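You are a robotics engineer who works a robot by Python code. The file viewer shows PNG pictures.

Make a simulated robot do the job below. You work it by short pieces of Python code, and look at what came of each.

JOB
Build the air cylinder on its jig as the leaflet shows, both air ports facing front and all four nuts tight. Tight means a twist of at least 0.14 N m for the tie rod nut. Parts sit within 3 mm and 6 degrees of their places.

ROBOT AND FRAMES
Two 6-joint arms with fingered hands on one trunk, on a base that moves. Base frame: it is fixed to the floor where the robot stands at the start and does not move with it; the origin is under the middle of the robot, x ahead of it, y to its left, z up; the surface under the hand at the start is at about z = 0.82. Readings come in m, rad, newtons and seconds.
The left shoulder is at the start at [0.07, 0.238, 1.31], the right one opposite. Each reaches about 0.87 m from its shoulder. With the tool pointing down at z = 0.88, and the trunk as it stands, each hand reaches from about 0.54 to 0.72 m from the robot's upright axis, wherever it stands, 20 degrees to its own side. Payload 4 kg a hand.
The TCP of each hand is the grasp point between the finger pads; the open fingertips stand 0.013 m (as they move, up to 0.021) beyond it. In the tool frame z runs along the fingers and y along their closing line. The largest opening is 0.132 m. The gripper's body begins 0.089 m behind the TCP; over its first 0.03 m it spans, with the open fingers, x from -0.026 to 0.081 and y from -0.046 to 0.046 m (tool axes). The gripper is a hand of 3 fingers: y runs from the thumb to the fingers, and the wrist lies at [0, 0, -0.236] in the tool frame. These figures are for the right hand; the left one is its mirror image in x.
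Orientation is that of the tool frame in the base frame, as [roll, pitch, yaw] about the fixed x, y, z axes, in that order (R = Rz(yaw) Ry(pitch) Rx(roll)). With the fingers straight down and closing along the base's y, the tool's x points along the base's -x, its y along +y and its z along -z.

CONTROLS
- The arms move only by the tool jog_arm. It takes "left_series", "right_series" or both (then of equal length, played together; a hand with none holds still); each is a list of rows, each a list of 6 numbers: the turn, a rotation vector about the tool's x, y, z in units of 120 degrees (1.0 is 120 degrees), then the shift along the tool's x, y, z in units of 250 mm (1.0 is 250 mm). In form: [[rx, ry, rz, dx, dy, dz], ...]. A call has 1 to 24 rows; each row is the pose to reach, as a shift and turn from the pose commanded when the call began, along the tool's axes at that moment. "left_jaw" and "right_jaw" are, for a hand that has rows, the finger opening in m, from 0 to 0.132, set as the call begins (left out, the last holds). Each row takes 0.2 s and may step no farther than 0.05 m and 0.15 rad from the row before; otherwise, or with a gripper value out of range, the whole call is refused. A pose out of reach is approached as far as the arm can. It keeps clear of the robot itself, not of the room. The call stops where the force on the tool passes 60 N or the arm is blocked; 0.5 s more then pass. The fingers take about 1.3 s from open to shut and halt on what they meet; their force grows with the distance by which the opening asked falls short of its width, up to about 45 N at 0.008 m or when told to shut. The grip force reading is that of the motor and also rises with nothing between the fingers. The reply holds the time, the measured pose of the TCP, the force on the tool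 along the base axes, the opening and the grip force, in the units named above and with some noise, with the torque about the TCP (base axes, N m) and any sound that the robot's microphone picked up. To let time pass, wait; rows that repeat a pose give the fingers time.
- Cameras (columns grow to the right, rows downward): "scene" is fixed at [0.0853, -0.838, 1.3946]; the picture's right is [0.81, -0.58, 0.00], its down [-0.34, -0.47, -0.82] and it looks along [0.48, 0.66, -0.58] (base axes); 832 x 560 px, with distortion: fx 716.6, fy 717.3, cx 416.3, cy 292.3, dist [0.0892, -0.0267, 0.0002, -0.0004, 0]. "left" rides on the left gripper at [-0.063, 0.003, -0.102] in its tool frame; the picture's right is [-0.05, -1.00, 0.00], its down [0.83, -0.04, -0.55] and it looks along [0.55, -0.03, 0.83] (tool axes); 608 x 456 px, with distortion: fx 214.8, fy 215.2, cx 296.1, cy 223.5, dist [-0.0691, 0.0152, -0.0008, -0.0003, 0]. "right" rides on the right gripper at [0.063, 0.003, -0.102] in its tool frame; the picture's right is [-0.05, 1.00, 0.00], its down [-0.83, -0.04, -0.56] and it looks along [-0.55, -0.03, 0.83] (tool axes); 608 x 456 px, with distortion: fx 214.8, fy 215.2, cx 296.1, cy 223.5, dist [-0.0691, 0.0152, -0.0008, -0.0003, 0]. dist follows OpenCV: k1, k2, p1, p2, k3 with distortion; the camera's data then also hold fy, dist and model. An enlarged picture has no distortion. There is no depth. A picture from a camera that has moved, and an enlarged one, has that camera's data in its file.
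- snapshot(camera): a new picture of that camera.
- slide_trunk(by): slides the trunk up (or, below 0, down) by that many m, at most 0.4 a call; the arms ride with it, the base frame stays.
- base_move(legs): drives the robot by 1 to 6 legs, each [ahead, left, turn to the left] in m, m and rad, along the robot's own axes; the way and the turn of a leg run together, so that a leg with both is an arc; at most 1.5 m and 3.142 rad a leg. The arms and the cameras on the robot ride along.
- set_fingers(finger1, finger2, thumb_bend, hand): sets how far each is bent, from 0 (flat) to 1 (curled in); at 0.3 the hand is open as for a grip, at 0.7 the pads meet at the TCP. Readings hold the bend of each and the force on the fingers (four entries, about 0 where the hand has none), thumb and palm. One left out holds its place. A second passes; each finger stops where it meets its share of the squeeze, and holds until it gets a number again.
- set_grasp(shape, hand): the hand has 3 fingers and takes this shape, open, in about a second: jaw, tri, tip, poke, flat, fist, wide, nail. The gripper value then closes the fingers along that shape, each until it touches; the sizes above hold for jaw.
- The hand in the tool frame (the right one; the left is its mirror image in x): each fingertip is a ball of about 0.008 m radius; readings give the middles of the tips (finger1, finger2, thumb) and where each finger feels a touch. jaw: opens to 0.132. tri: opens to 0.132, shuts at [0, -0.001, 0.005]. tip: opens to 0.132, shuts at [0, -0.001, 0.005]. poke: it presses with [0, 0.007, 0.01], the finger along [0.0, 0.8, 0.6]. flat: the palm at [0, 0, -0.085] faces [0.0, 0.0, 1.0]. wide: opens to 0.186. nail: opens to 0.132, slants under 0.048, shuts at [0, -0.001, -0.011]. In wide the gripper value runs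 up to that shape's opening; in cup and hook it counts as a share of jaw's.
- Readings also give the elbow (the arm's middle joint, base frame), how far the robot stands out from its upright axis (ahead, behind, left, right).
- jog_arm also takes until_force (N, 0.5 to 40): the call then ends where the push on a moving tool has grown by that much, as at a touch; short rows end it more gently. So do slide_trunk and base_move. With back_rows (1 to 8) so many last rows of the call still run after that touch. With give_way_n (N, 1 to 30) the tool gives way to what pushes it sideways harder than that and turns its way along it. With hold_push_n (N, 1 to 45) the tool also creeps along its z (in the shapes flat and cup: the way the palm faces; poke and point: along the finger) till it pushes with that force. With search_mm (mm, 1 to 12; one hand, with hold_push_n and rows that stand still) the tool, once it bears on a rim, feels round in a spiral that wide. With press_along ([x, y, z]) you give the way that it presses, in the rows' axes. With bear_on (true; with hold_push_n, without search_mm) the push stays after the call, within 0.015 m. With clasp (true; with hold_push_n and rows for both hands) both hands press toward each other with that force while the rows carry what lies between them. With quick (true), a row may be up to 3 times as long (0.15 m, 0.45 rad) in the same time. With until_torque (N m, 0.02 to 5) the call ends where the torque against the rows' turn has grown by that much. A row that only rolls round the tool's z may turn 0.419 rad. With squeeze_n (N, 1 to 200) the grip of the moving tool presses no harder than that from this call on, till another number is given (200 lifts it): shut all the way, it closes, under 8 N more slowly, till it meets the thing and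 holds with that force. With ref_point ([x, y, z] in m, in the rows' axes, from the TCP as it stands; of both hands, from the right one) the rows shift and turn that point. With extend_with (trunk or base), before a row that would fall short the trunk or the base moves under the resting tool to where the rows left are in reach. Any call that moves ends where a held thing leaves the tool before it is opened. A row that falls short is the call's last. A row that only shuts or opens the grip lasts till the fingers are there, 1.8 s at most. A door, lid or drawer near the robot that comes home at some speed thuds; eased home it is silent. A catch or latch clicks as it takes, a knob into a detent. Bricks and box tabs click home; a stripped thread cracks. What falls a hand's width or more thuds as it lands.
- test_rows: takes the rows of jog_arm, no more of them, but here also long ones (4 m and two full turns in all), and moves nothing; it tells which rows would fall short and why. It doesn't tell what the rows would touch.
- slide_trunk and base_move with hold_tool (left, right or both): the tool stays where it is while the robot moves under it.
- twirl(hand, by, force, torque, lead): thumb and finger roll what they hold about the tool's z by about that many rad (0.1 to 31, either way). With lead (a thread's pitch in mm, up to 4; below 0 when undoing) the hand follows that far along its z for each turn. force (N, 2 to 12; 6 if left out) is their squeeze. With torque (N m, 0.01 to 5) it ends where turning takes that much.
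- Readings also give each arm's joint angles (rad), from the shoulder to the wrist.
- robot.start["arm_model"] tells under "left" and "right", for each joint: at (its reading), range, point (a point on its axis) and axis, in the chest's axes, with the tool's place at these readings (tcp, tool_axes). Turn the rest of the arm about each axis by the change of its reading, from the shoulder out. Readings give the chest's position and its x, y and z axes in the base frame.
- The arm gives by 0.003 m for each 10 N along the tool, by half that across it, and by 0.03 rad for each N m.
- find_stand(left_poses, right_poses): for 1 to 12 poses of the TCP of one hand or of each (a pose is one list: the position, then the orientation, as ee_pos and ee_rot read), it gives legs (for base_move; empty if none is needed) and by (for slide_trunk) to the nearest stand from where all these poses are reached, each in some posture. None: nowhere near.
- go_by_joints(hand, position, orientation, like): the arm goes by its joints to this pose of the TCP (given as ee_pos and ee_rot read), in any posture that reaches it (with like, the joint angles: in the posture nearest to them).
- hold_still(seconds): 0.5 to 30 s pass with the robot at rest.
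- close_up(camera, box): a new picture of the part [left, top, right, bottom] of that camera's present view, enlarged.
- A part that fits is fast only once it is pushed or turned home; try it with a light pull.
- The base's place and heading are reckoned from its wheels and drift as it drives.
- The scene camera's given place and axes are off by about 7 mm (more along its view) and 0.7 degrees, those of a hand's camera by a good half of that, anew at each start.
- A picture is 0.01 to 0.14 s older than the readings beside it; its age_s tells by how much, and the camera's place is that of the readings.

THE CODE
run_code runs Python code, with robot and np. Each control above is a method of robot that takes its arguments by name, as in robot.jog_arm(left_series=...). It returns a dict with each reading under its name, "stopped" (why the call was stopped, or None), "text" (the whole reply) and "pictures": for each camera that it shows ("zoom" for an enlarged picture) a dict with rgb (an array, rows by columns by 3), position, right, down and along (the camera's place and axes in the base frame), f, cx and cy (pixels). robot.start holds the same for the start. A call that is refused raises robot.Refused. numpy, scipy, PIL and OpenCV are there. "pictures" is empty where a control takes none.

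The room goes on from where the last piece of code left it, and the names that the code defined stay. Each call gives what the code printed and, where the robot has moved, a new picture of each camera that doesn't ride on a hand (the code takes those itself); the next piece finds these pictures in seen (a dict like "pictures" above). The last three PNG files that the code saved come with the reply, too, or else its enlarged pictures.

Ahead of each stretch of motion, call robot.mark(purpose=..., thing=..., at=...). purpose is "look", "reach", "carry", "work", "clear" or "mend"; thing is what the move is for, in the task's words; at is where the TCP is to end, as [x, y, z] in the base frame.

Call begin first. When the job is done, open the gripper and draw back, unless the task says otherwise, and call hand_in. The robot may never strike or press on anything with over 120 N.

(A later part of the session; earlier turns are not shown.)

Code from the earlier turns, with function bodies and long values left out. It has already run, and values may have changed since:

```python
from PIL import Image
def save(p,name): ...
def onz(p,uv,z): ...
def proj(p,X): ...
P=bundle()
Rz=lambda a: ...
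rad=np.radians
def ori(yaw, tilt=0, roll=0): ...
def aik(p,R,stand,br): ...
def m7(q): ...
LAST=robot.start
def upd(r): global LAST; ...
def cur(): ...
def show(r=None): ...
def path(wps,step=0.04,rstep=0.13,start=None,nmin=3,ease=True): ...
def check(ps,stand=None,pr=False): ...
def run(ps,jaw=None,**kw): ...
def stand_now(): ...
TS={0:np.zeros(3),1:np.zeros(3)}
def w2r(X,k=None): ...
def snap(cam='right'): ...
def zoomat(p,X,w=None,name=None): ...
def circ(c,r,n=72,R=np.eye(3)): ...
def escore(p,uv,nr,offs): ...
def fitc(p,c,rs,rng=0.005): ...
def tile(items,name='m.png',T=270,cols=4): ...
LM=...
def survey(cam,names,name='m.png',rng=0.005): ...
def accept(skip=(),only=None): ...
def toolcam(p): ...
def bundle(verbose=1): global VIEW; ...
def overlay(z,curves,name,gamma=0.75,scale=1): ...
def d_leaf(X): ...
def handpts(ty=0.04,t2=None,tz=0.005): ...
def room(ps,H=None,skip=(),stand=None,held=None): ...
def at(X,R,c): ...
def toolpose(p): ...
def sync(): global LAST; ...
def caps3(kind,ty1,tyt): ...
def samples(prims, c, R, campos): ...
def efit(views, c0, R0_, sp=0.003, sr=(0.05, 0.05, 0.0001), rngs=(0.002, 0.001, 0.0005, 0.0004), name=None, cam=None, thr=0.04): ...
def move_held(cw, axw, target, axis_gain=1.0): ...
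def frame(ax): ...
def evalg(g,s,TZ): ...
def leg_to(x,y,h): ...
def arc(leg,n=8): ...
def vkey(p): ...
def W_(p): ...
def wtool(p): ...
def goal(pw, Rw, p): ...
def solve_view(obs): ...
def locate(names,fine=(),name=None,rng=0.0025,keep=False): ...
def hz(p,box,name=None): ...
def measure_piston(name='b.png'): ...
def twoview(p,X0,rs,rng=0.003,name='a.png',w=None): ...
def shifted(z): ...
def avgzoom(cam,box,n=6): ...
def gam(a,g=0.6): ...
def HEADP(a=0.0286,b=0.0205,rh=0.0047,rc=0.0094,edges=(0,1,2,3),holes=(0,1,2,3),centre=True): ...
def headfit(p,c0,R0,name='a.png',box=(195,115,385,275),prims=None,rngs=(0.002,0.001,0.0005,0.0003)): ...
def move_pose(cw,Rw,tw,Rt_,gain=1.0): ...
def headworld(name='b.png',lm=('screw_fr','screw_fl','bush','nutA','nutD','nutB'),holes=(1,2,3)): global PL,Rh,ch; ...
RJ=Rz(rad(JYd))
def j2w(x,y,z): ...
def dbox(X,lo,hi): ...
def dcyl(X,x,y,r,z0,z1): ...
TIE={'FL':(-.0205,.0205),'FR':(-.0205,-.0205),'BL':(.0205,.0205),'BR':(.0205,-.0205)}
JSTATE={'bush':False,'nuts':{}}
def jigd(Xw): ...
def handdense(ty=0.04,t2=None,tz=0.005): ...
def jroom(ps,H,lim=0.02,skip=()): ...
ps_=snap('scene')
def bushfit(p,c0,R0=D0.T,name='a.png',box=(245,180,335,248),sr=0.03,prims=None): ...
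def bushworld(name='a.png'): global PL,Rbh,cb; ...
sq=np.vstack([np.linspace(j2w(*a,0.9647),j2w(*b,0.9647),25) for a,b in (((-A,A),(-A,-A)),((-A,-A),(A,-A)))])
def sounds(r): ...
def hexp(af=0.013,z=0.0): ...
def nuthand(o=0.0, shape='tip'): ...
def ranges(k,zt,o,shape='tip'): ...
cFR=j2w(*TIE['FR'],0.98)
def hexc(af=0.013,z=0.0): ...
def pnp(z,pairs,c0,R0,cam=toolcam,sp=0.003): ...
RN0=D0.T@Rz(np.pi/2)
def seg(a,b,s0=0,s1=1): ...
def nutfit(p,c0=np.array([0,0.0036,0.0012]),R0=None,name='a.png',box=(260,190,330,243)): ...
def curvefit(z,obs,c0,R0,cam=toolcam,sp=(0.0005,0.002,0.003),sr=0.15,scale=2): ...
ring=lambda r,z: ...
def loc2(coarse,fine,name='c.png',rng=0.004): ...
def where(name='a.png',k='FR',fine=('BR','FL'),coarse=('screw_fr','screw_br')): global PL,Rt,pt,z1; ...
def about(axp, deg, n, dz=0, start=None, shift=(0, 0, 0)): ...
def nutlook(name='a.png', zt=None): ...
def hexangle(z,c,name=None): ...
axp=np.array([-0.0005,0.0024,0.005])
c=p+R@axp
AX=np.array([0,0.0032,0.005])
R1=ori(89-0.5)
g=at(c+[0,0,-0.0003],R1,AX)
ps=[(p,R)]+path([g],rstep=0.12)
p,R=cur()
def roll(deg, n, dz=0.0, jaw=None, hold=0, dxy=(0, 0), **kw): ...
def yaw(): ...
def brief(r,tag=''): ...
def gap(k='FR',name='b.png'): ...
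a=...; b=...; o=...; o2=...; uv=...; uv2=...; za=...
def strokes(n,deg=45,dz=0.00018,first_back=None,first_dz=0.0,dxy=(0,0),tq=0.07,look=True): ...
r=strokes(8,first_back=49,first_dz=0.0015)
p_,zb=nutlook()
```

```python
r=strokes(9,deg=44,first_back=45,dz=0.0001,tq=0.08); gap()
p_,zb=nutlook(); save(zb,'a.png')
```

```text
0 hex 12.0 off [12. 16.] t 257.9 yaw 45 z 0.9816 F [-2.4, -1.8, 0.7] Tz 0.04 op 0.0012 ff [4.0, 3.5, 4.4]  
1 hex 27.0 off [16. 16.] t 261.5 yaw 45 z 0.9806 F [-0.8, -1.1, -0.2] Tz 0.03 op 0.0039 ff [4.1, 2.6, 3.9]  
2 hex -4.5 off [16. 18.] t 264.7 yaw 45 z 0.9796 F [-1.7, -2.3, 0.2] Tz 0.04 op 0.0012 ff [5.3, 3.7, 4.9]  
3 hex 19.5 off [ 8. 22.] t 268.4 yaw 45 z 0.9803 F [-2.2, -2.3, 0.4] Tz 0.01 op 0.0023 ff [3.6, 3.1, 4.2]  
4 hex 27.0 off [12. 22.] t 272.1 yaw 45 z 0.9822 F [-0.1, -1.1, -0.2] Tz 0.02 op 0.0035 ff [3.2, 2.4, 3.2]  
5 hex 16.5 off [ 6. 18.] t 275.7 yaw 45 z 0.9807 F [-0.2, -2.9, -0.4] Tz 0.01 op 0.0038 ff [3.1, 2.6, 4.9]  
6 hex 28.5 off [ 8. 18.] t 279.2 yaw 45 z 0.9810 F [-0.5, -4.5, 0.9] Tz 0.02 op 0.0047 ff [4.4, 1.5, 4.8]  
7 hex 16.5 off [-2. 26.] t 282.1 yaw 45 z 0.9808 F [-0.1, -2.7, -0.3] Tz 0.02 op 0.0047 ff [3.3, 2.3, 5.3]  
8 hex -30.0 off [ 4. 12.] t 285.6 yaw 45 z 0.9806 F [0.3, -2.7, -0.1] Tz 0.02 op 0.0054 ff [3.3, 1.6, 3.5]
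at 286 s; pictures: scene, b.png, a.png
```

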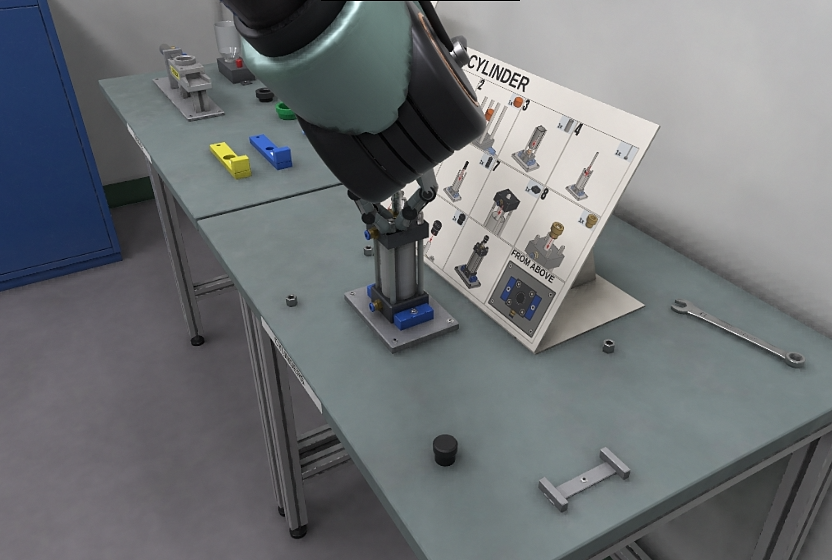

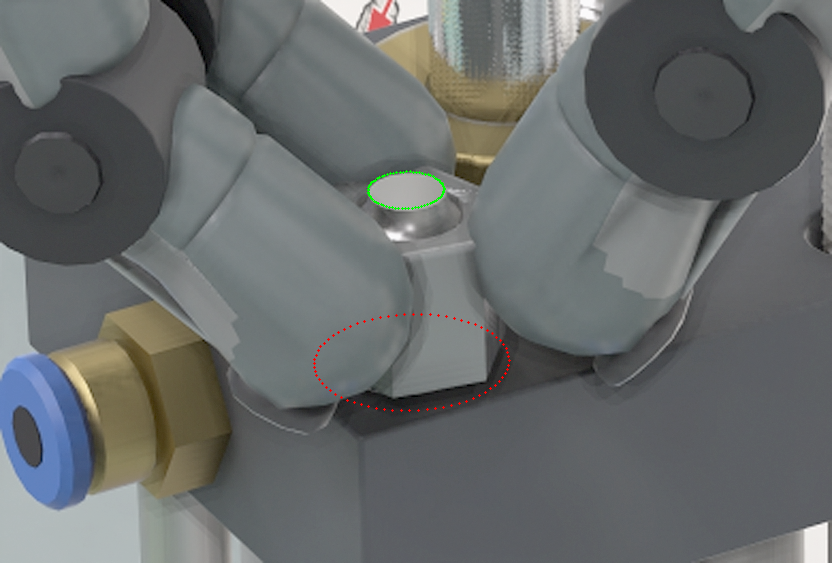

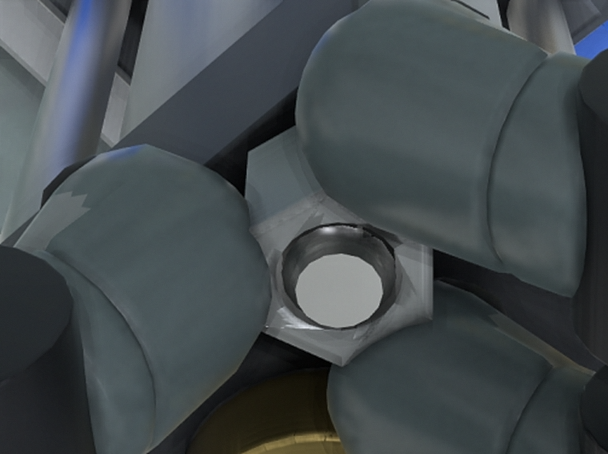

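```python
def strokes(n,deg=45,dz=0.00018,first_back=None,first_dz=0.0,dxy=(0,0),tq=0.07,sq=9,hold=3):
    global HX
    for i in range(n):
        r=roll(-(first_back if i==0 and first_back is not None else deg),3,jaw=0.011,hold=1,dz=dz+(first_dz if i==0 else 0),dxy=dxy if i==0 else (0,0))
        if r['stopped'] or np.linalg.norm(r['right_force'])>6: brief(r,'BACK'); return r
        p_,za=nutlook(); a,o,uv=hexangle(za,np.array([0,0.0032,0.003]))
        r=roll(deg,4,jaw=0.0,hold=hold,squeeze_n=sq,until_torque=0.18); brief(r,'%d hex %s off %s'%(i,a,o))
        if r['stopped'] or r['right_ft_torque'][2]>tq or np.linalg.norm(r['right_force'])>9: break
    return r
r=strokes(6,deg=44,dz=0.00005,tq=0.09); gap()
p_,zb=nutlook(); save(zb,'a.png')
```

```text
0 hex 15.0 off [ 4. 16.] t 289.3 yaw 45 z 0.9791 F [0.9, -1.5, 1.4] Tz 0.06 op 0.0018 ff [4.2, 5.9, 8.5]  
1 hex 25.5 off [18. 16.] t 294.5 yaw 45 z 0.9810 F [1.9, -3.1, 0.7] Tz 0.0 op 0.0043 ff [5.2, 3.3, 8.1]  
2 hex -3.0 off [ 8. 14.] t 298.3 yaw 45 z 0.9798 F [-1.2, -4.6, 1.0] Tz 0.03 op 0.0008 ff [7.4, 5.0, 11.5]  
3 hex 18.0 off [14. 18.] t 303.5 yaw 45 z 0.9800 F [-1.7, -4.8, 0.9] Tz 0.08 op 0.0028 ff [5.2, 4.4, 7.7]  
4 hex 25.5 off [10. 14.] t 308.5 yaw 45 z 0.9800 F [0.7, -3.6, -0.2] Tz 0.03 op 0.0049 ff [5.8, 3.6, 8.9]  
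5 hex -16.5 off [ 6. 10.] t 312.2 yaw 45 z 0.9788 F [0.3, -3.2, -0.1] Tz 0.1 op 0.0022 ff [6.8, 5.1, 9.4]
at 312 s; pictures: scene, b.png, a.png
```

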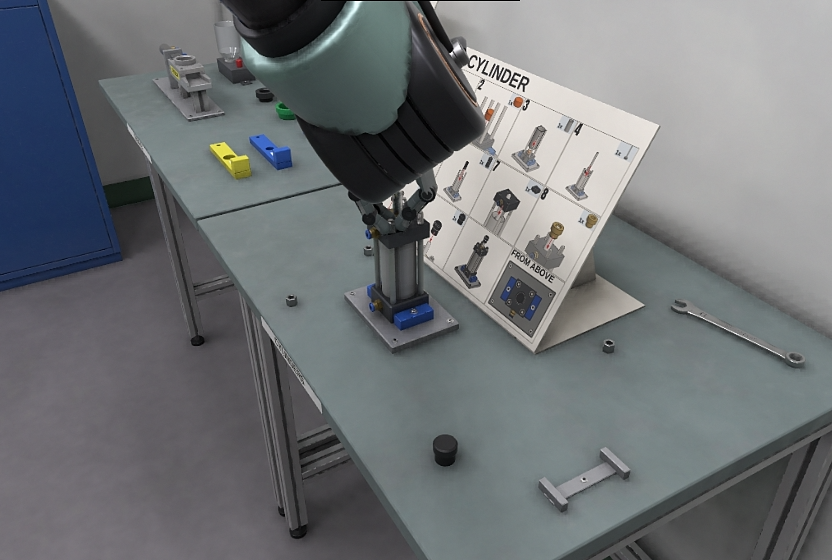

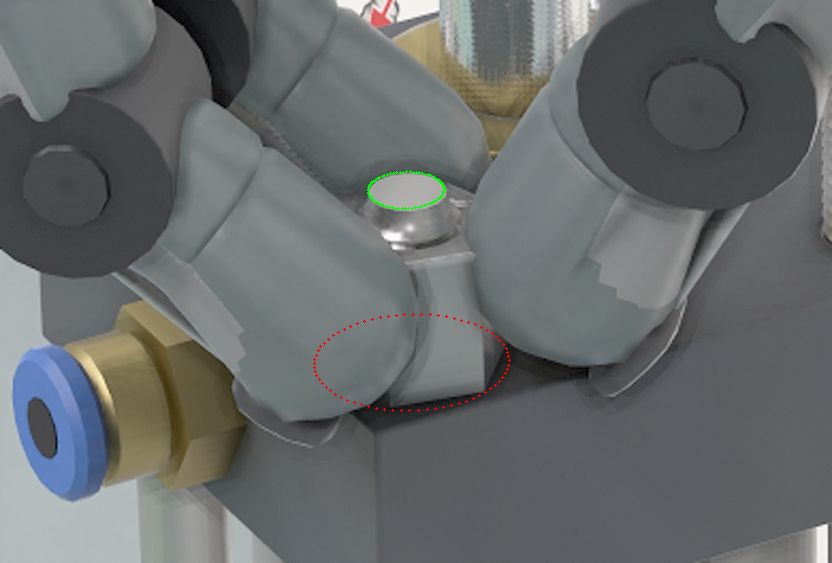

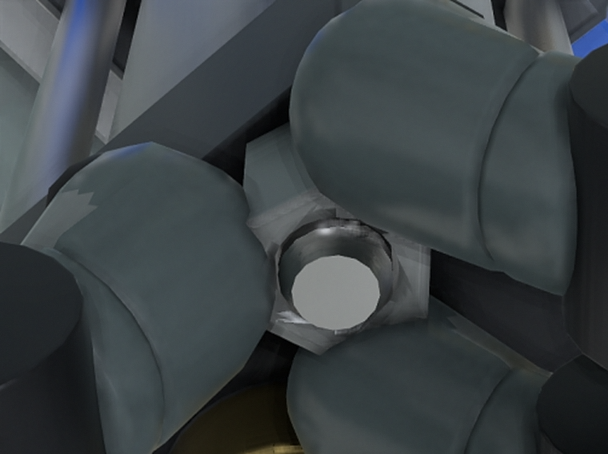

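```python
print(sounds(LAST),LAST['right_fingertips'])
PL=loc2(['screw_fr'],[],name=None); pt,Rt=wtool(PL); print(pt,Rt.T@(cFR-pt))
z=hz(PL,(200,140,390,282),'a.png')
z=zoomat(ps_,j2w(0,0,0.965),90); overlay(z,[sq,circ(j2w(0,0,0.974),0.0125)],'b.png',gamma=0.6,scale=1.4)
```

```text
['right_touch: [[0.0069, 0.0062, 0.0051], [-0.0094, 0.0048, 0.0046], [-0.0007, -0.0034, 0.0056]]'] [[0.0126, 0.0087, 0.0048], [-0.0118, 0.0073, 0.0062], [0.0002, -0.0089, 0.004]]
view [ 0.6  0.4  0.2  0.7 -1.1 -0.3] {'screw_fr': 0.6}
[ 0.4971 -0.2106  0.9786] [ 0.0008  0.0034 -0.0014]
at 312 s; pictures: a.png, b.png
```

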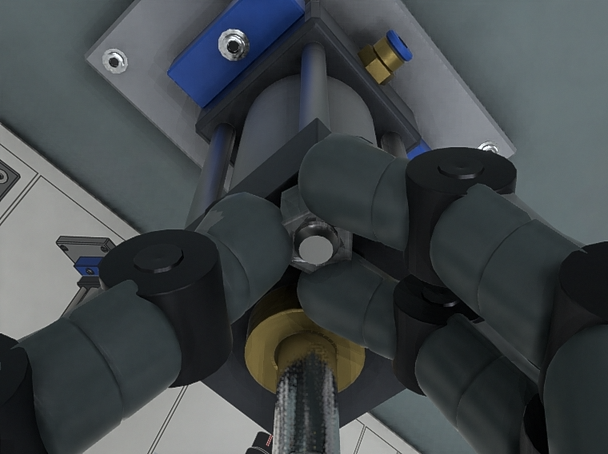

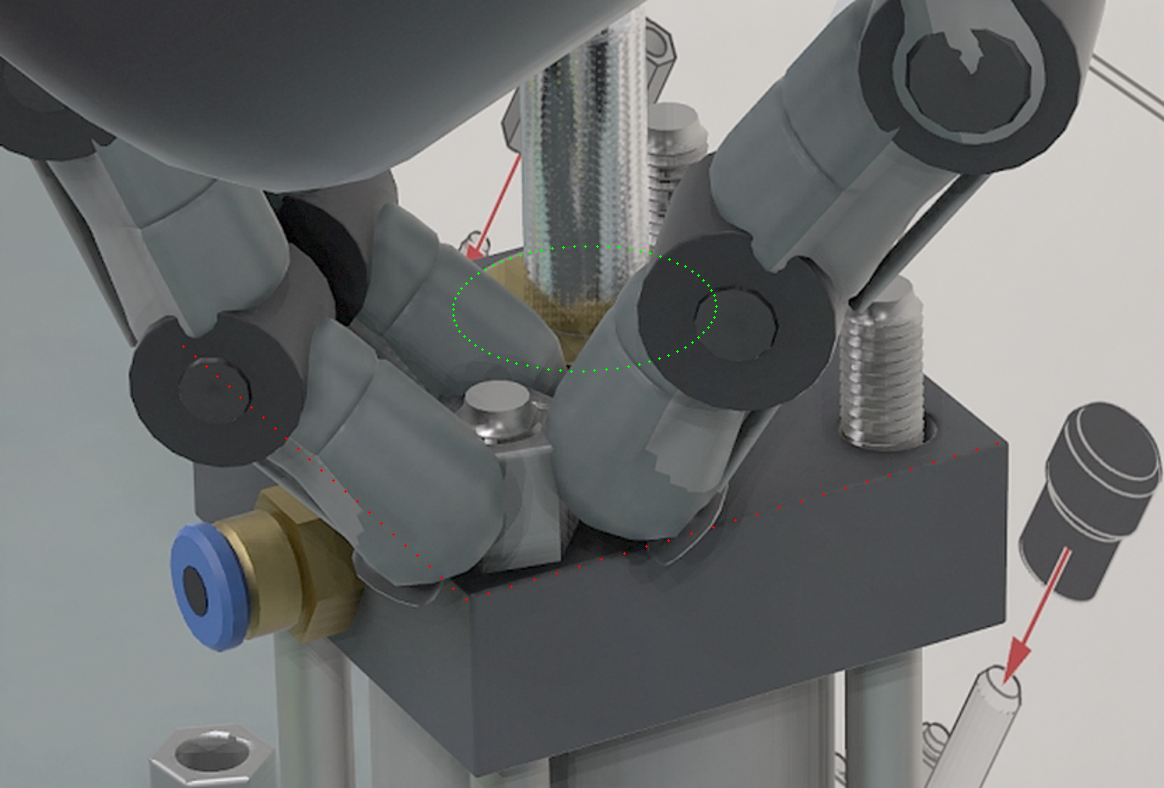

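```python
INW={k:np.degrees(np.arctan2(*(RJ@np.array([-x,-y,0]))[[1,0]])) for k,(x,y) in TIE.items()}; print(INW)
def targets():
    T=[]
    for n in ('nutA','nutB','nutC','knob'): T.append((n,w2r(P[n]+[0,0,0.003])))
    for k in TIE:
        for z in (0.98,1.0): T.append((k,w2r(j2w(*TIE[k],z))))
    T.append(('top',w2r(j2w(0,0,1.05))))
    return T
TG=targets(); Rv=ori(100)
def marg(st):
    out=[]
    for n,p in TG:
        q=aik(p,Rv,st,1); out.append(m7(q))
    return np.array(out)
res=[]
for h in range(50,100,5):
    for bx in np.arange(-0.16,-0.01,0.02):
        for by in np.arange(-0.55,-0.25,0.025):
            for cz in (1.25,1.29,1.33,1.37,1.41,1.45,1.487):
                m=marg((bx,by,rad(h),cz)); res.append((m.min(),bx,by,h,cz,m))
res.sort(key=lambda a:-a[0])
for a in res[:12]: print(np.round(a[:5],3),np.round(a[5],2))
```

```text
{'FL': np.float64(-50.4), 'FR': np.float64(39.6), 'BL': np.float64(-140.4), 'BR': np.float64(129.6)}
[-0.03 -0.04 -0.45 75.    1.41] [-0.03  0.03  0.67 -0.03  0.34  0.32  0.57  0.54  0.4   0.39  0.65  0.66  0.58]
[-0.07 -0.02 -0.45 75.    1.41] [-0.07  0.04  0.56  0.01  0.3   0.29  0.53  0.49  0.38  0.37  0.63  0.59  0.52]
[-0.088 -0.06  -0.35  65.     1.45 ] [-0.09 -0.01  0.32  0.1   0.37  0.35  0.55  0.57  0.42  0.4   0.58  0.6   0.5 ]
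[-0.089 -0.04  -0.4   70.     1.41 ] [-0.07  0.04  0.71 -0.09  0.32  0.31  0.52  0.48  0.38  0.37  0.64  0.6   0.51]
[-0.108 -0.06  -0.375 65.     1.41 ] [-0.11 -0.02  0.59 -0.05  0.24  0.21  0.41  0.42  0.29  0.26  0.46  0.46  0.3 ]
[-0.108 -0.04  -0.325 65.     1.487] [-0.11  0.02  0.15  0.16  0.45  0.46  0.57  0.56  0.52  0.51  0.65  0.68  0.55]
[-0.109 -0.04  -0.425 70.     1.41 ] [-0.11 -0.02  0.74  0.04  0.23  0.2   0.39  0.39  0.29  0.26  0.46  0.47  0.29]
[-0.113 -0.06  -0.3   60.     1.45 ] [-0.11 -0.01  0.23  0.08  0.37  0.35  0.55  0.54  0.41  0.38  0.58  0.6   0.5 ]
[-0.117 -0.02  -0.5   75.     1.37 ] [-0.12 -0.06  0.57  0.01  0.09  0.05  0.22  0.2   0.16  0.12  0.3   0.29  0.08]
[-0.117 -0.02  -0.4   70.     1.41 ] [-0.12  0.03  0.6  -0.05  0.29  0.27  0.47  0.43  0.36  0.35  0.57  0.54  0.45]
[-0.128 -0.06  -0.25  55.     1.45 ] [-0.13 -0.03  0.01  0.06  0.37  0.35  0.56  0.53  0.4   0.38  0.57  0.59  0.51]
[-0.128 -0.04  -0.35  65.     1.45 ] [-0.13 -0.    0.51  0.09  0.35  0.33  0.53  0.52  0.41  0.39  0.58  0.61  0.49]
at 312 s; pictures: none, as the robot has not moved
```

```python
CZ=np.array([1.2,1.23,1.26,1.29,1.32,1.35,1.38,1.41,1.44,1.465,1.487])
res=[]
for h in range(55,100,5):
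    for bx in np.arange(-0.16,-0.03,0.02):
        for by in np.arange(-0.55,-0.25,0.025):
            M=np.array([marg((bx,by,rad(h),cz)) for cz in CZ]); ok=M>=0.14
            jig=ok[:,4:12].all(1)
            if not jig.any() or not ok.any(0).all(): continue
            best=None
            for j in np.where(jig)[0]:
                d=[np.abs(CZ[ok[:,k]]-CZ[j]).min() for k in range(4)]
                if best is None or sum(d)<best[0]: best=(sum(d),j,d)
            res.append((best[0],bx,by,h,CZ[best[1]],np.round(best[2],2),np.round(M[best[1],4:],2)))
res.sort(key=lambda a:a[0])
for a in res[:15]: print(np.round(a[:5],3),a[5],a[6])
st=stand_now()
for cz in CZ: print(cz,np.round(marg(st[:3]+(cz,)),2))
```

```text
[ 0.192 -0.1   -0.45  80.     1.465] [0.   0.12 0.06 0.02] [ 0.64  0.65  0.67  0.51  0.65  0.66  0.72  0.59 -1.  ]
[ 0.205 -0.08  -0.425 75.     1.44 ] [0.09 0.09 0.   0.03] [ 0.5   0.5   0.71  0.65  0.54  0.53  0.78  0.67 -1.  ]
[ 0.205 -0.06  -0.475 80.     1.44 ] [0.09 0.09 0.   0.03] [ 0.5   0.5   0.71  0.67  0.55  0.55  0.75  0.62 -1.  ]
[ 0.205 -0.08  -0.475 80.     1.44 ] [0.06 0.12 0.   0.03] [ 0.52  0.52  0.76  0.67  0.55  0.55  0.79  0.68 -1.  ]
[ 0.205 -0.06  -0.525 85.     1.44 ] [0.06 0.12 0.   0.03] [ 0.52  0.52  0.75  0.69  0.56  0.56  0.78  0.65 -1.  ]
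[ 0.217 -0.1   -0.4   75.     1.465] [0.06 0.09 0.06 0.02] [ 0.62  0.64  0.66  0.48  0.64  0.64  0.72  0.59 -1.  ]
[ 0.235 -0.06  -0.425 75.     1.44 ] [0.12 0.09 0.   0.03] [ 0.49  0.48  0.65  0.6   0.53  0.53  0.74  0.6  -1.  ]
[ 0.235 -0.04  -0.475 80.     1.44 ] [0.12 0.09 0.   0.03] [ 0.48  0.48  0.65  0.61  0.54  0.54  0.73  0.58 -1.  ]
[ 0.235 -0.04  -0.525 85.     1.44 ] [0.09 0.12 0.   0.03] [ 0.5   0.5   0.73  0.69  0.56  0.56  0.75  0.61 -1.  ]
[ 0.235 -0.1   -0.425 75.     1.44 ] [0.06 0.12 0.03 0.03] [ 0.51  0.51  0.76  0.68  0.53  0.53  0.75  0.74 -1.  ]
[ 0.235 -0.1   -0.475 80.     1.44 ] [0.03 0.15 0.03 0.03] [ 0.53  0.53  0.76  0.7   0.55  0.54  0.76  0.75 -1.  ]
[ 0.235 -0.08  -0.525 85.     1.44 ] [0.03 0.15 0.03 0.03] [ 0.54  0.53  0.77  0.69  0.57  0.56  0.79  0.71 -1.  ]
[ 0.247 -0.12  -0.4   75.     1.465] [0.03 0.12 0.09 0.02] [ 0.63  0.63  0.7   0.57  0.63  0.63  0.78  0.68 -1.  ]
[ 0.247 -0.1   -0.35  70.     1.465] [0.09 0.09 0.06 0.02] [ 0.61  0.62  0.64  0.46  0.62  0.63  0.72  0.6  -1.  ]
[ 0.252 -0.12  -0.45  80.     1.465] [0.   0.15 0.09 0.02] [ 0.64  0.65  0.71  0.58  0.65  0.64  0.79  0.68 -1.  ]
1.2 [-0.04 -1.    0.55 -1.   -0.27 -0.31 -0.2  -0.25 -0.21 -0.25 -0.17 -0.22 -0.39]
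1.23 [-0.02 -1.    0.56 -1.   -0.2  -0.24 -0.13 -0.17 -0.14 -0.19 -0.09 -0.14 -0.32]
1.26 [-0.03 -1.    0.58 -1.   -0.13 -0.18 -0.06 -0.1  -0.08 -0.12 -0.03 -0.07 -0.25]
1.29 [-0.05 -1.    0.51 -1.   -0.06 -0.11  0.01 -0.03 -0.01 -0.06  0.04 -0.   -0.17]
1.32 [-0.06 -1.    0.38 -1.    0.01 -0.04  0.07  0.03  0.06  0.01  0.1   0.06 -0.1 ]
1.35 [-0.07 -1.    0.17 -1.    0.07  0.03  0.13  0.09  0.12  0.08  0.16  0.12 -0.04]
1.38 [-0.09 -1.   -1.   -1.    0.14  0.1   0.18  0.15  0.19  0.15  0.22  0.18  0.03]
1.41 [-0.1  -1.   -1.    0.37  0.21  0.16  0.24  0.2   0.26  0.22  0.28  0.24  0.09]
1.44 [-0.11 -1.   -1.    0.48  0.24  0.24  0.31  0.26  0.24  0.26  0.35  0.3   0.16]
1.465 [-0.12 -1.   -1.    0.52  0.21  0.23  0.33  0.32  0.22  0.24  0.34  0.36  0.21]
1.487 [-1.   -1.   -1.    0.48  0.19  0.21  0.3   0.33  0.2   0.22  0.31  0.34  0.26]
at 312 s; pictures: none, as the robot has not moved
```

```python
TG[-1]=('top',w2r(j2w(0,0,1.04)))
for st in ((-0.10,-0.45,80),(-0.12,-0.45,78),(-0.12,-0.425,75),(-0.14,-0.425,75),(-0.13,-0.45,78),(-0.10,-0.45,77)):
    print(st)
    for cz in (1.26,1.32,1.35,1.38,1.41,1.44,1.465,1.487): print('  ',cz,np.round(marg((st[0],st[1],rad(st[2]),cz)),2))
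```

```text
(-0.1, -0.45, 80)
   1.26 [ 0.21  0.29 -1.   -1.   -1.   -1.   -1.   -1.   -1.   -1.   -1.   -1.   -1.  ]
   1.32 [ 0.33  0.23 -1.   -1.   -1.   -1.   -1.   -1.   -1.   -1.   -1.   -1.   -1.  ]
   1.35 [ 0.29  0.18  0.46 -1.   -1.   -1.   -1.   -1.   -1.   -1.   -1.   -1.   -1.  ]
   1.38 [ 0.24 -1.    0.43 -1.   -1.   -1.   -1.   -1.    0.71 -1.   -1.   -1.   -1.  ]
   1.41 [ 0.2  -1.    0.19 -1.    0.71  0.75 -1.   -1.    0.7   0.77 -1.   -1.   -1.  ]
   1.44 [ 0.17 -1.   -1.   -0.05  0.65  0.68 -1.   -1.    0.66  0.68  0.51 -1.   -1.  ]
   1.465 [ 0.14 -1.   -1.    0.1   0.64  0.65  0.67  0.51  0.65  0.66  0.72  0.59 -1.  ]
   1.487 [ 0.13 -1.   -1.    0.2   0.64  0.64  0.75  0.68  0.66  0.65  0.81  0.73  0.7 ]
(-0.12, -0.45, 78)
   1.26 [ 0.19  0.18 -1.   -1.   -1.   -1.   -1.   -1.   -1.   -1.   -1.   -1.   -1.  ]
   1.32 [ 0.29  0.07  0.54 -1.   -1.   -1.   -1.   -1.   -1.   -1.   -1.   -1.   -1.  ]
   1.35 [ 0.25 -1.    0.39 -1.    0.64 -1.   -1.   -1.    0.58  0.63 -1.   -1.   -1.  ]
   1.38 [ 0.21 -1.    0.16 -1.    0.57  0.61 -1.   -1.    0.55  0.56 -1.   -1.   -1.  ]
   1.41 [ 0.18 -1.   -1.   -1.    0.55  0.56 -1.   -1.    0.55  0.55  0.69 -1.   -1.  ]
   1.44 [ 0.15 -1.   -1.    0.01  0.55  0.55  0.77  0.66  0.56  0.55  0.76  0.77  0.74]
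   1.465 [ 0.12 -1.   -1.    0.16  0.56  0.55  0.74  0.78  0.58  0.56  0.73  0.75  0.7 ]
   1.487 [ 0.11 -1.   -1.    0.26  0.58  0.56  0.72  0.73  0.6   0.58  0.72  0.73  0.66]
(-0.12, -0.425, 75)
   1.26 [ 0.17  0.18 -1.   -1.   -1.   -1.   -1.   -1.   -1.   -1.   -1.   -1.   -1.  ]
   1.32 [ 0.26  0.12  0.54 -1.   -1.   -1.   -1.   -1.    0.57 -1.   -1.   -1.   -1.  ]
   1.35 [ 0.22 -1.    0.4  -1.    0.56  0.63 -1.   -1.    0.52  0.54 -1.   -1.   -1.  ]
   1.38 [ 0.18 -1.    0.18 -1.    0.52  0.54 -1.   -1.    0.51  0.51 -1.   -1.   -1.  ]
   1.41 [ 0.15 -1.   -1.   -1.    0.51  0.52  0.64 -1.    0.51  0.51  0.77 -1.   -1.  ]
   1.44 [ 0.12 -1.   -1.    0.02  0.52  0.51  0.74  0.73  0.53  0.52  0.72  0.77  0.73]
   1.465 [ 0.1  -1.   -1.    0.17  0.54  0.52  0.7   0.73  0.55  0.53  0.7   0.71  0.65]
   1.487 [ 0.08 -1.   -1.    0.27  0.56  0.54  0.69  0.7   0.58  0.56  0.69  0.7   0.62]
(-0.14, -0.425, 75)
   1.26 [ 0.19  0.14 -1.   -1.   -1.   -1.   -1.   -1.   -1.   -1.   -1.   -1.   -1.  ]
   1.32 [ 0.29 -1.    0.33 -1.    0.59 -1.   -1.   -1.    0.48  0.49 -1.   -1.   -1.  ]
   1.35 [ 0.24 -1.    0.08 -1.    0.52  0.56 -1.   -1.    0.48  0.48 -1.   -1.   -1.  ]
   1.38 [ 0.21 -1.   -1.   -1.    0.5   0.52 -1.   -1.    0.48  0.48 -1.   -1.   -1.  ]
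   1.41 [ 0.17 -1.   -1.   -1.    0.51  0.5   0.74 -1.    0.5   0.49  0.74  0.75 -1.  ]
   1.44 [ 0.14 -1.   -1.    0.03  0.52  0.51  0.72  0.78  0.52  0.51  0.69  0.72  0.66]
   1.465 [ 0.12 -1.   -1.    0.19  0.54  0.52  0.69  0.71  0.55  0.53  0.68  0.69  0.62]
   1.487 [ 0.1  -1.   -1.    0.3   0.57  0.54  0.69  0.69  0.59  0.56  0.68  0.68  0.6 ]
(-0.13, -0.45, 78)
   1.26 [ 0.21  0.16 -1.   -1.   -1.   -1.   -1.   -1.   -1.   -1.   -1.   -1.   -1.  ]
   1.32 [ 0.31 -1.    0.44 -1.   -1.   -1.   -1.   -1.    0.61 -1.   -1.   -1.   -1.  ]
   1.35 [ 0.26 -1.    0.26 -1.    0.61 -1.   -1.   -1.    0.55  0.58 -1.   -1.   -1.  ]
   1.38 [ 0.22 -1.   -1.   -1.    0.56  0.59 -1.   -1.    0.53  0.54 -1.   -1.   -1.  ]
   1.41 [ 0.19 -1.   -1.   -1.    0.54  0.55 -1.   -1.    0.54  0.53  0.75 -1.   -1.  ]
   1.44 [ 0.16 -1.   -1.    0.01  0.55  0.54  0.78  0.7   0.55  0.54  0.74  0.8   0.77]
   1.465 [ 0.13 -1.   -1.    0.17  0.56  0.55  0.73  0.77  0.58  0.56  0.72  0.74  0.68]
   1.487 [ 0.12 -1.   -1.    0.27  0.59  0.57  0.72  0.73  0.6   0.58  0.71  0.72  0.65]
(-0.1, -0.45, 77)
   1.26 [ 0.15  0.19 -1.   -1.   -1.   -1.   -1.   -1.   -1.   -1.   -1.   -1.   -1.  ]
   1.32 [ 0.23  0.13  0.28 -1.    0.62 -1.   -1.   -1.    0.57 -1.   -1.   -1.   -1.  ]
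   1.35 [ 0.19  0.    0.58 -1.    0.53  0.57 -1.   -1.    0.52  0.55 -1.   -1.   -1.  ]
   1.38 [ 0.15 -1.    0.43 -1.    0.5   0.51 -1.   -1.    0.5   0.51 -1.   -1.   -1.  ]
   1.41 [ 0.12 -1.    0.2  -1.    0.49  0.49  0.69 -1.    0.51  0.5   0.75 -1.   -1.  ]
   1.44 [ 0.09 -1.   -1.    0.05  0.5   0.49  0.72  0.75  0.52  0.51  0.72  0.77  0.71]
   1.465 [ 0.07 -1.   -1.    0.18  0.52  0.5   0.68  0.71  0.55  0.53  0.69  0.71  0.64]
   1.487 [ 0.06 -1.   -1.    0.27  0.54  0.52  0.67  0.68  0.57  0.55  0.69  0.69  0.61]
at 312 s; pictures: none, as the robot has not moved
```

```python
pl=snap('left'); Image.fromarray(pl['rgb']).save('a.png')
st=stand_now(); st3=(-0.10,-0.45,rad(80),1.487); print(st,leg_to(*st3[:3]))
p,R=cur(); pu=np.array([p[0]-0.006,p[1]-0.002,1.04])
def ride(p,st,st2): 
    return np.array([st2[0],st2[1],0])+Rz(st2[2]-st[2])@(np.array(p)-[st[0],st[1],0])
print(ride(pu,st,st3),ride(LAST['left_ee_pos'],st,st3),LAST['left_elbow'],ride(LAST['right_elbow'],st,st3))
for psi in (100,160,220): print(psi,aik(w2r(P['nutA']+[0,0,0.003]),ori(psi),st3,1))
for psi in (220,270): print(psi,aik(w2r(j2w(*TIE['BL'],0.98)),ori(psi),st3,1))
```

```text
(np.float64(-0.12994405267091644), np.float64(-0.44602989614307686), np.float64(1.1432005714638889), 1.4861) [0.005101582620806989, -0.02985409149602333, 0.2530628301315747]
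[ 0.4426 -0.0808  1.04  ] [-0.2188  0.2376  1.1141] [-0.2071, -0.0407, 1.3094] [ 0.3382 -0.3776  1.2324]
100 [ 0.2281  0.3892  0.      0.9466 -2.7371  1.2204  0.9834]
160 [ 0.2281  0.3892  0.      0.9466 -2.7371  1.2204 -0.0638]
220 [ 0.2281  0.3892  0.      0.9466 -2.7371  1.2204 -1.111 ]
220 [-0.1046  0.9641  0.      1.3572 -2.148   1.3467 -1.0522]
270 [-0.1046  0.9641  0.      1.3572 -2.148   1.3467 -1.9249]
at 312 s; pictures: a.png
```

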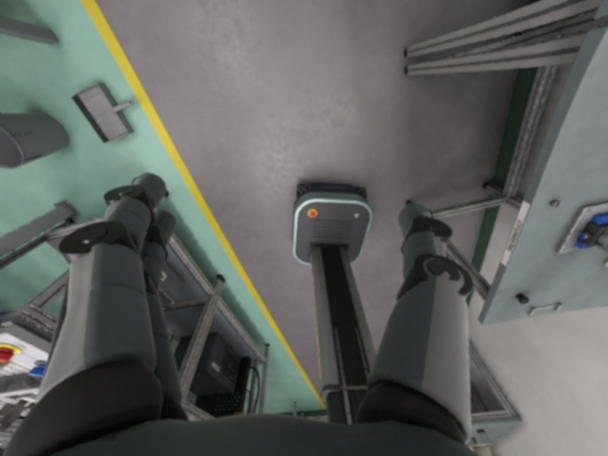

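```python
JSTATE['nuts']['FR']=0.9775; NUTA=P['nutA'].copy()
p,R=cur(); robot.mark(purpose='clear',thing='tie rod nut',at=[float(x) for x in pu])
ps=[(p,R)]+path([(p+[-0.001,-0.001,0.015],ori(58)),(pu,ori(80))],step=0.02)
print(jroom(ps,handdense(0.0145),0.005,skip=('nFR','FR','cap')))
r=run(ps,jaw=0.013); show()
Rn=ori(160-0.5); pn,_=at(w2r(NUTA),Rn,np.array([0,0.003,0.002]))
robot.mark(purpose='reach',thing='tie rod nut',at=[float(x) for x in pn])
if not r['stopped'] and cur()[0][2]>1.03:
    r=upd(robot.base_move(legs=[leg_to(*st3[:3])])); show(); print(stand_now())
    STAND=3; TS[3]=TS[2].copy()
    p1=snap(); Image.fromarray(p1['rgb']).save('a.png')
```

```text
{'flange': (-0.0, 0)}
stopped: None | t 315.3 pos [0.4891, -0.2242, 1.0395] rot [ 179.9    0.2 -100.3] F [0.3, -0.2, 0.1] T [-0.01, -0.01, 0.01] open 0.0136 grip 0.1
  tips [[0.0118, 0.0139, 0.005], [-0.0115, 0.0136, 0.005], [0.0003, -0.0152, 0.0032]] bend [0.66, 0.67, 0.66] ff [0.1, 0.0, 0.0, 0.1, 0.0, 0.0] q [0.164, 0.717, 0.0, 1.557, -2.424, 1.717, 1.314] chest z 1.4856
stopped: None | t 316.7 pos [0.4401, -0.0798, 1.0404] rot [180.    0.2 -85.8] F [0.5, 0.0, 0.4] T [0.0, 0.0, 0.02] open 0.0136 grip 0.1
  tips [[0.0118, 0.0139, 0.005], [-0.0115, 0.0136, 0.005], [0.0003, -0.0152, 0.0032]] bend [0.66, 0.67, 0.66] ff [0.0, 0.0, 0.0, 0.0, 0.1, 0.0] q [0.161, 0.719, 0.0, 1.56, -2.423, 1.717, 1.316] chest z 1.486
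(np.float64(-0.09971872012154377), np.float64(-0.45075481461948214), np.float64(1.3970162605588952), 1.486)
at 317 s; pictures: scene, a.png
```

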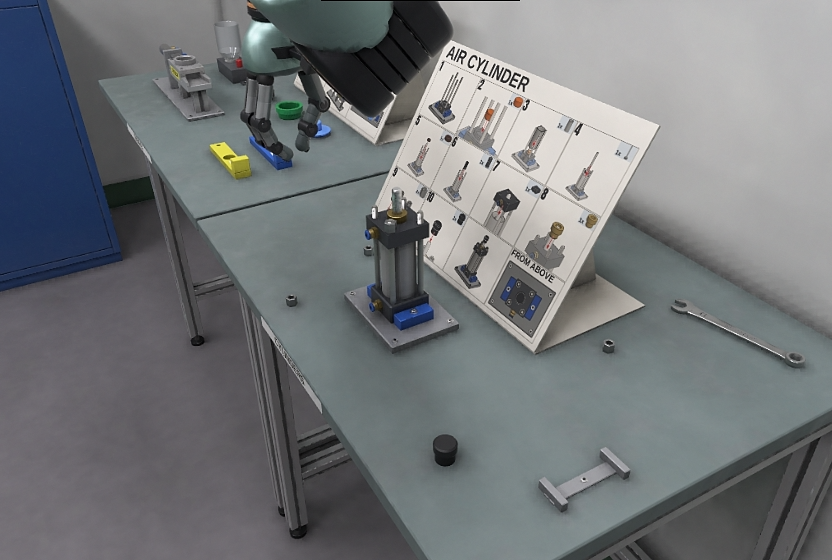

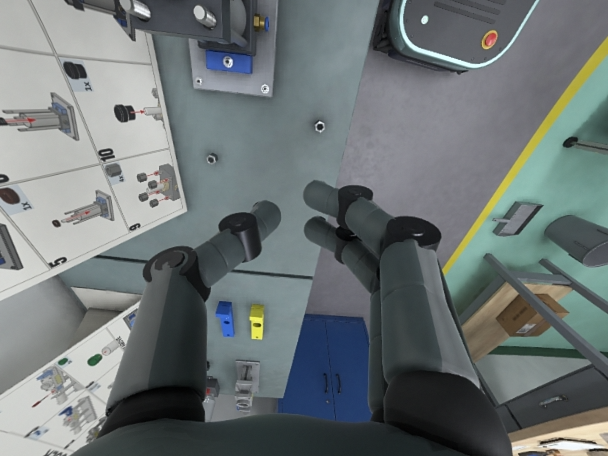

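```python
p1=survey('right',['screw_fl','nutA','nutB','FL','BL'],name='a.png',rng=0.007)
zc=zoomat(ps_,j2w(0,0,0.97),80); overlay(zc,[sq,circ(j2w(0,0,0.974),0.0125)],'b.png',gamma=0.6,scale=1.4)
```

```text
at 317 s; pictures: a.png, b.png
```

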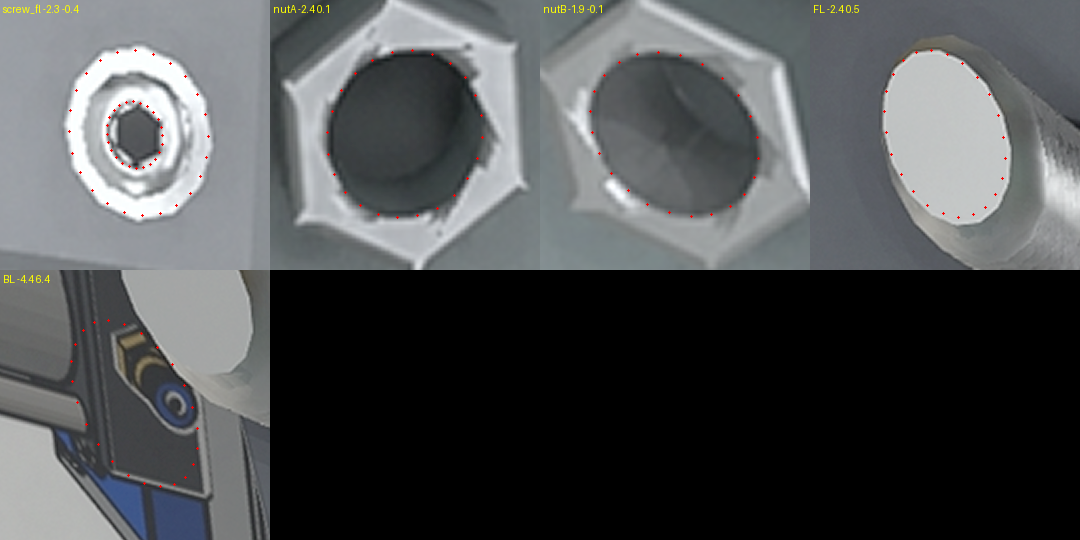

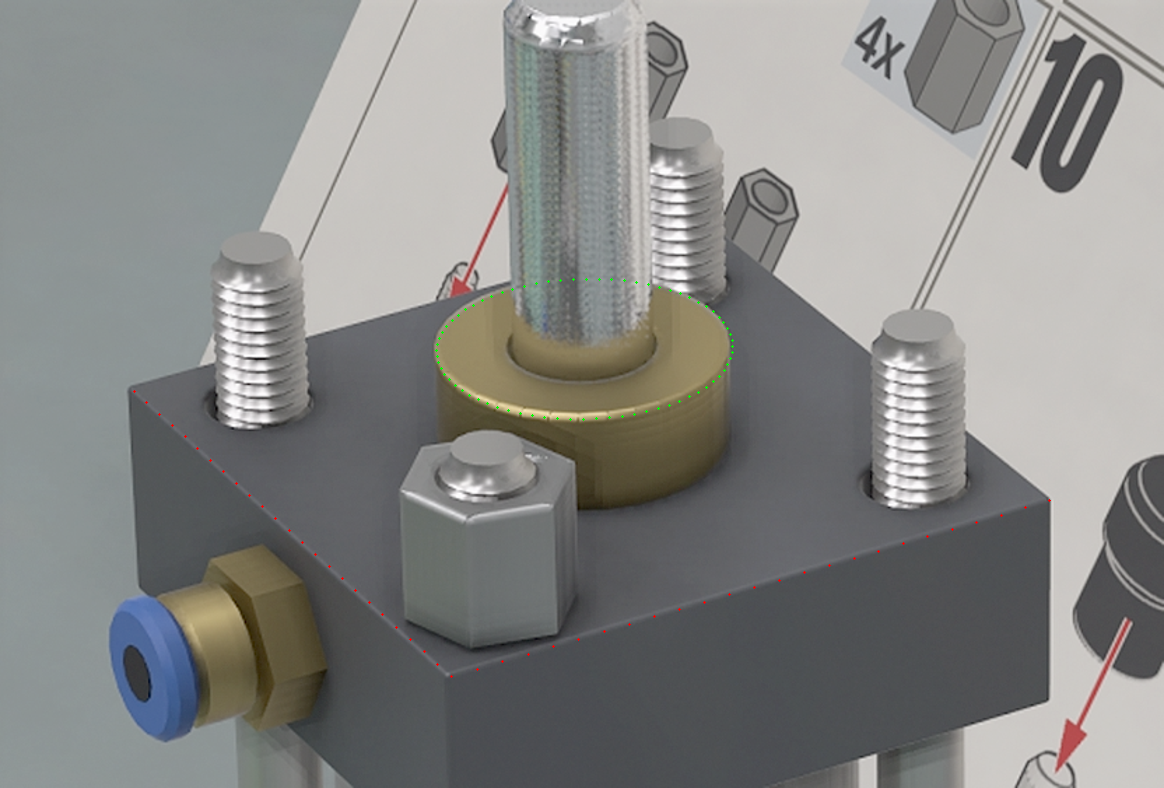

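```python
accept(skip=('BL',)); bundle(0); print(TS[3],P['nutA'],P['FL'],P['FR'],P['BL'],P['BR'])
HD=np.degrees(TS[3][2])
Rn=ori(160-HD); pn,_=at(w2r(P['nutA']),Rn,np.array([0,0.003,0.002]))
p0,R0=cur(); ps=path([((p0+pn)/2+[-0.005,0,0.01],ori(130)),(pn+[0,0,0.022],Rn)],step=0.035)
print(len(ps),check(ps),check([(pn,Rn)]),jroom(ps,handdense(0.02)),room(ps,handpts(0.02)))
r=run(ps,jaw=0.02); show()
def nutseen(p,n,name='a.png'):
    # the nut's top in the tool frame: its bore's centre in the picture, at its known height
    z=zoomat(p,P[n],608/8); z['position']=p['position']; c,uv,o=fitc(z,P[n],LM[n],0.005); tile([(z,c,uv,n)],name,T=300,cols=1)
    X=onz(W_(z),c,P[n][2]); pt,Rt=wtool(p); return Rt.T@(X-pt),pt
p1=snap(); print(nutseen(p1,'nutA')); Image.fromarray(p1['rgb']).save('b.png')
```

```text
[0.0023 0.011  0.008 ] [ 0.4102 -0.0826  0.8319] [ 0.4981 -0.168   0.9799] [ 0.4942 -0.2087  0.9798] [ 0.539  -0.1718  0.9799] [ 0.5351 -0.2126  0.9799]
11 [0.3, 0.33, 0.33, 0.3, 0.27, 0.24, 0.22, 0.19, 0.17, 0.15, 0.14] [0.13] {} {'table': (0.022, 10)}
stopped: None | t 319.5 pos [0.411, -0.0907, 0.8561] rot [-179.9    0.1  -20.6] F [0.0, 0.4, 0.1] T [0.01, -0.03, -0.01] open 0.021 grip 0.0
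  tips [[0.0119, 0.0178, 0.0056], [-0.0119, 0.0181, 0.0053], [-0.0002, -0.0191, 0.0041]] bend [0.64, 0.64, 0.64] ff [0.0, 0.0, 0.1, 0.1, 0.0, 0.0] q [0.178, 0.424, 0.0, 1.082, -2.707, 1.299, -0.017] chest z 1.486
(array([-0.0004,  0.0033,  0.0231]), array([ 0.4119, -0.0807,  0.855 ]))
at 319 s; pictures: scene, a.png, b.png
```

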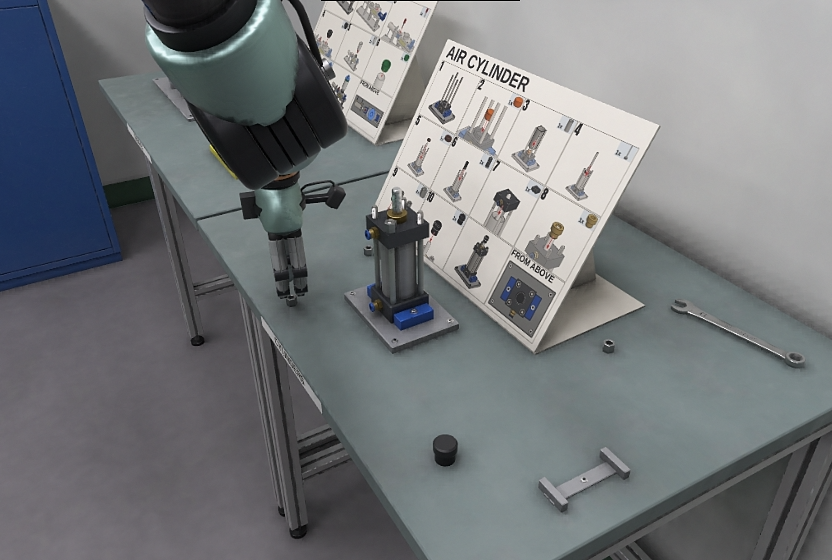

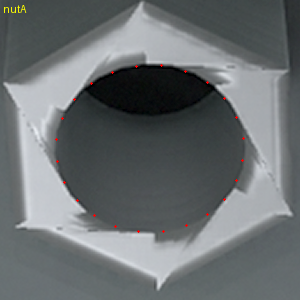

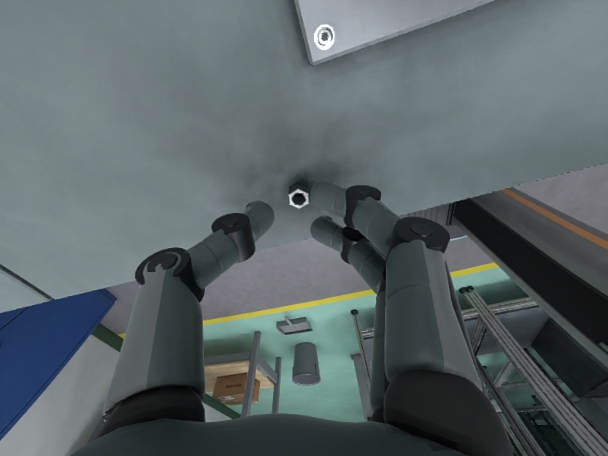

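```python
def pinchnut(off):
    p,R=cur(); d=R@np.array([off[0],off[1]-0.003,0]); d[2]=0; h=off[2]-0.002
    zs=[0.004,0.009]+list(np.arange(0.014,h-0.004,0.005))+list(h+np.array([-0.0035,-0.0015,0,0.0015,0.003,0.0045,0.006]))
    r=run([(p+d*min(1,z/0.009)+[0,0,-z],R) for z in zs],until_force=3); brief(r,'down')
    p1=snap(); za=hz(p1,[250,180,340,248]); a,o,uv=hexangle(za,np.array([0,0.0032,0.0024])); print('hex',a,'offset mm',o/10.8)
    return r,za,o/10.8
def closenut():
    p,R=cur()
    r=run([(p+[0,0,-0.0006],R),(p+[0,0,-0.0012],R)]+[(p+[0,0,-0.0018],R)]*4,jaw=0.001,squeeze_n=6); brief(r,'shut'); return r
off,_=nutseen(p1,'nutA',name='c.png')
r,za,o=pinchnut(off); save(za,'a.png')
if r['stopped'] and np.abs(o).max()<2.2:
    r=closenut(); p1=snap(); hz(p1,[250,180,340,248],'b.png')
cBL=P['BL'].copy(); Rq=ori(266-HD); nb=np.array([-0.0004,0.0027,0.0146]); pq,_=at(w2r(cBL+[0,0,0.005]),Rq,nb)
p0,R0=cur()
ps=[(p0+[0,0,z],R0) for z in (0.003,0.008,0.016)]
ps+=path([(p0+[0.02,0,0.08],ori(185)),(w2r(j2w(0.01,0.085,0.995)),ori(240)),(pq+[0.001,0.017,0.005],ori(262)),(pq,Rq)],step=0.03,start=ps[-1])
H=np.vstack([handdense(0.01),[[0,.003,.007,.008]]]); print(len(ps),check(ps),jroom(ps,H),room(ps,handpts(0.01),skip=('table',)))
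```

```text
down t 321.8 yaw 159 z 0.8346 F [-0.7, -0.9, 2.7] Tz 0.02 op 0.0207 ff [2.4, 0.1, 0.1]  stopped in row 9 (right hand): the force on the tool changed by as much as was asked; the 
hex 0.0 offset mm [1.2963 1.2963]
shut t 323.6 yaw 159 z 0.8350 F [0.2, -0.1, 3.3] Tz -0.01 op 0.0046 ff [4.7, 2.9, 6.5]  
20 [0.13, 0.14, 0.14, 0.15, 0.18, 0.2, 0.23, 0.26, 0.29, 0.33, 0.37, 0.4, 0.44, 0.47, 0.5, 0.5, 0.52, 0.57, 0.62, 0.65] {'BL': (0.0045, 19), 'rod': (0.0063, 19), 'cap': (0.0195, 19), 'flange': (0.0136, 19)} {}
at 324 s; pictures: scene, c.png, a.png, b.png
```

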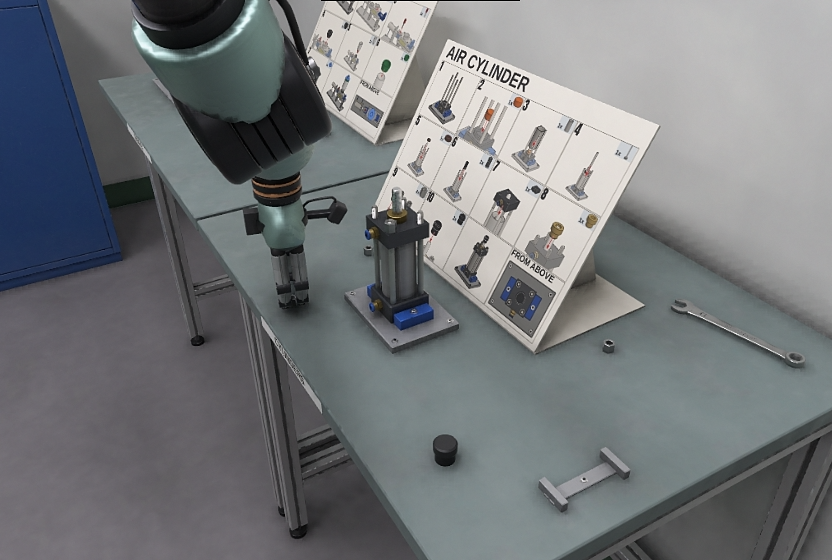

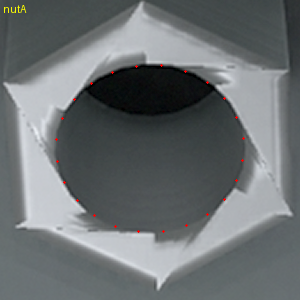

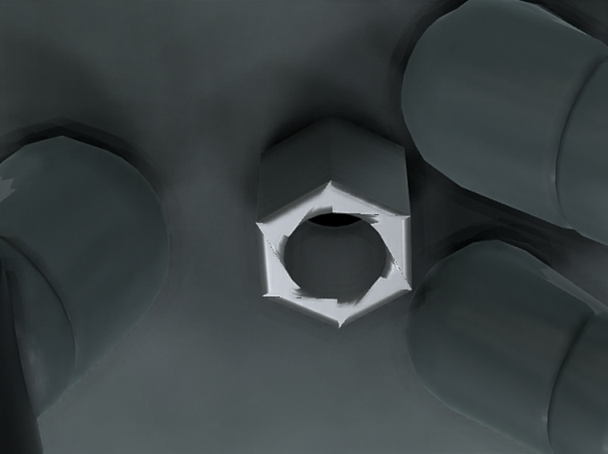

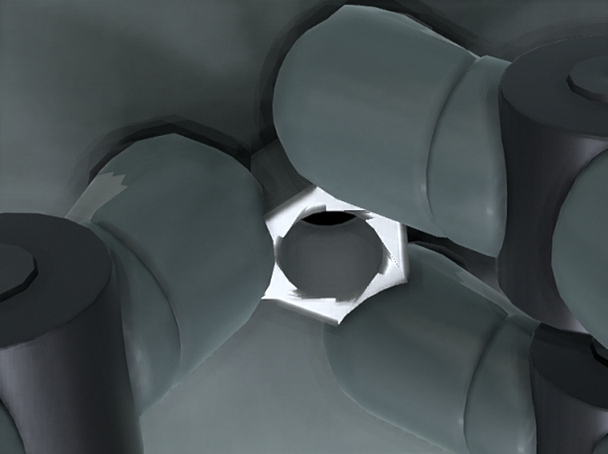

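```python
robot.mark(purpose='carry',thing='tie rod nut',at=[float(x) for x in pq-[0,0,0.016]])
r=run(ps[:3]); brief(r,'lift'); print(sounds(r))
ff=r['right_finger forces']
if min(ff[0],ff[1],ff[4])>1.5 and not r['stopped']:
    p0,R0=cur()
    r=run(path([(p0+[0.02,0,0.07],ori(185)),(w2r(j2w(0.01,0.085,0.995)),ori(240)),(pq+[0.001,0.017,0.005],ori(262)),(pq,Rq)],step=0.03)); brief(r,'over'); print(sounds(r))
PL=snap(); Image.fromarray(PL['rgb']).save('b.png'); z1=hz(PL,(255,170,335,230))
Image.fromarray(gam(z1['rgb'],0.6)).resize((1216,908),Image.BICUBIC).save('a.png')
```

```text
lift t 324.7 yaw 159 z 0.8487 F [0.1, 0.6, -0.2] Tz 0.04 op 0.0046 ff [3.2, 2.8, 5.0]  
['right_touch: [[0.0061, 0.0054, 0.0049], [-0.0058, 0.0067, 0.0059], [0.0002, -0.0024, 0.0047]]']
over t 328.4 yaw 266 z 0.9990 F [-0.2, -0.1, 0.2] Tz 0.0 op 0.0046 ff [3.5, 3.1, 4.7]  
['right_touch: [[0.0056, 0.0054, 0.0046], [-0.0062, 0.0079, 0.0037], [0.0002, -0.0033, 0.0041]]']
at 328 s; pictures: scene, b.png, a.png
```

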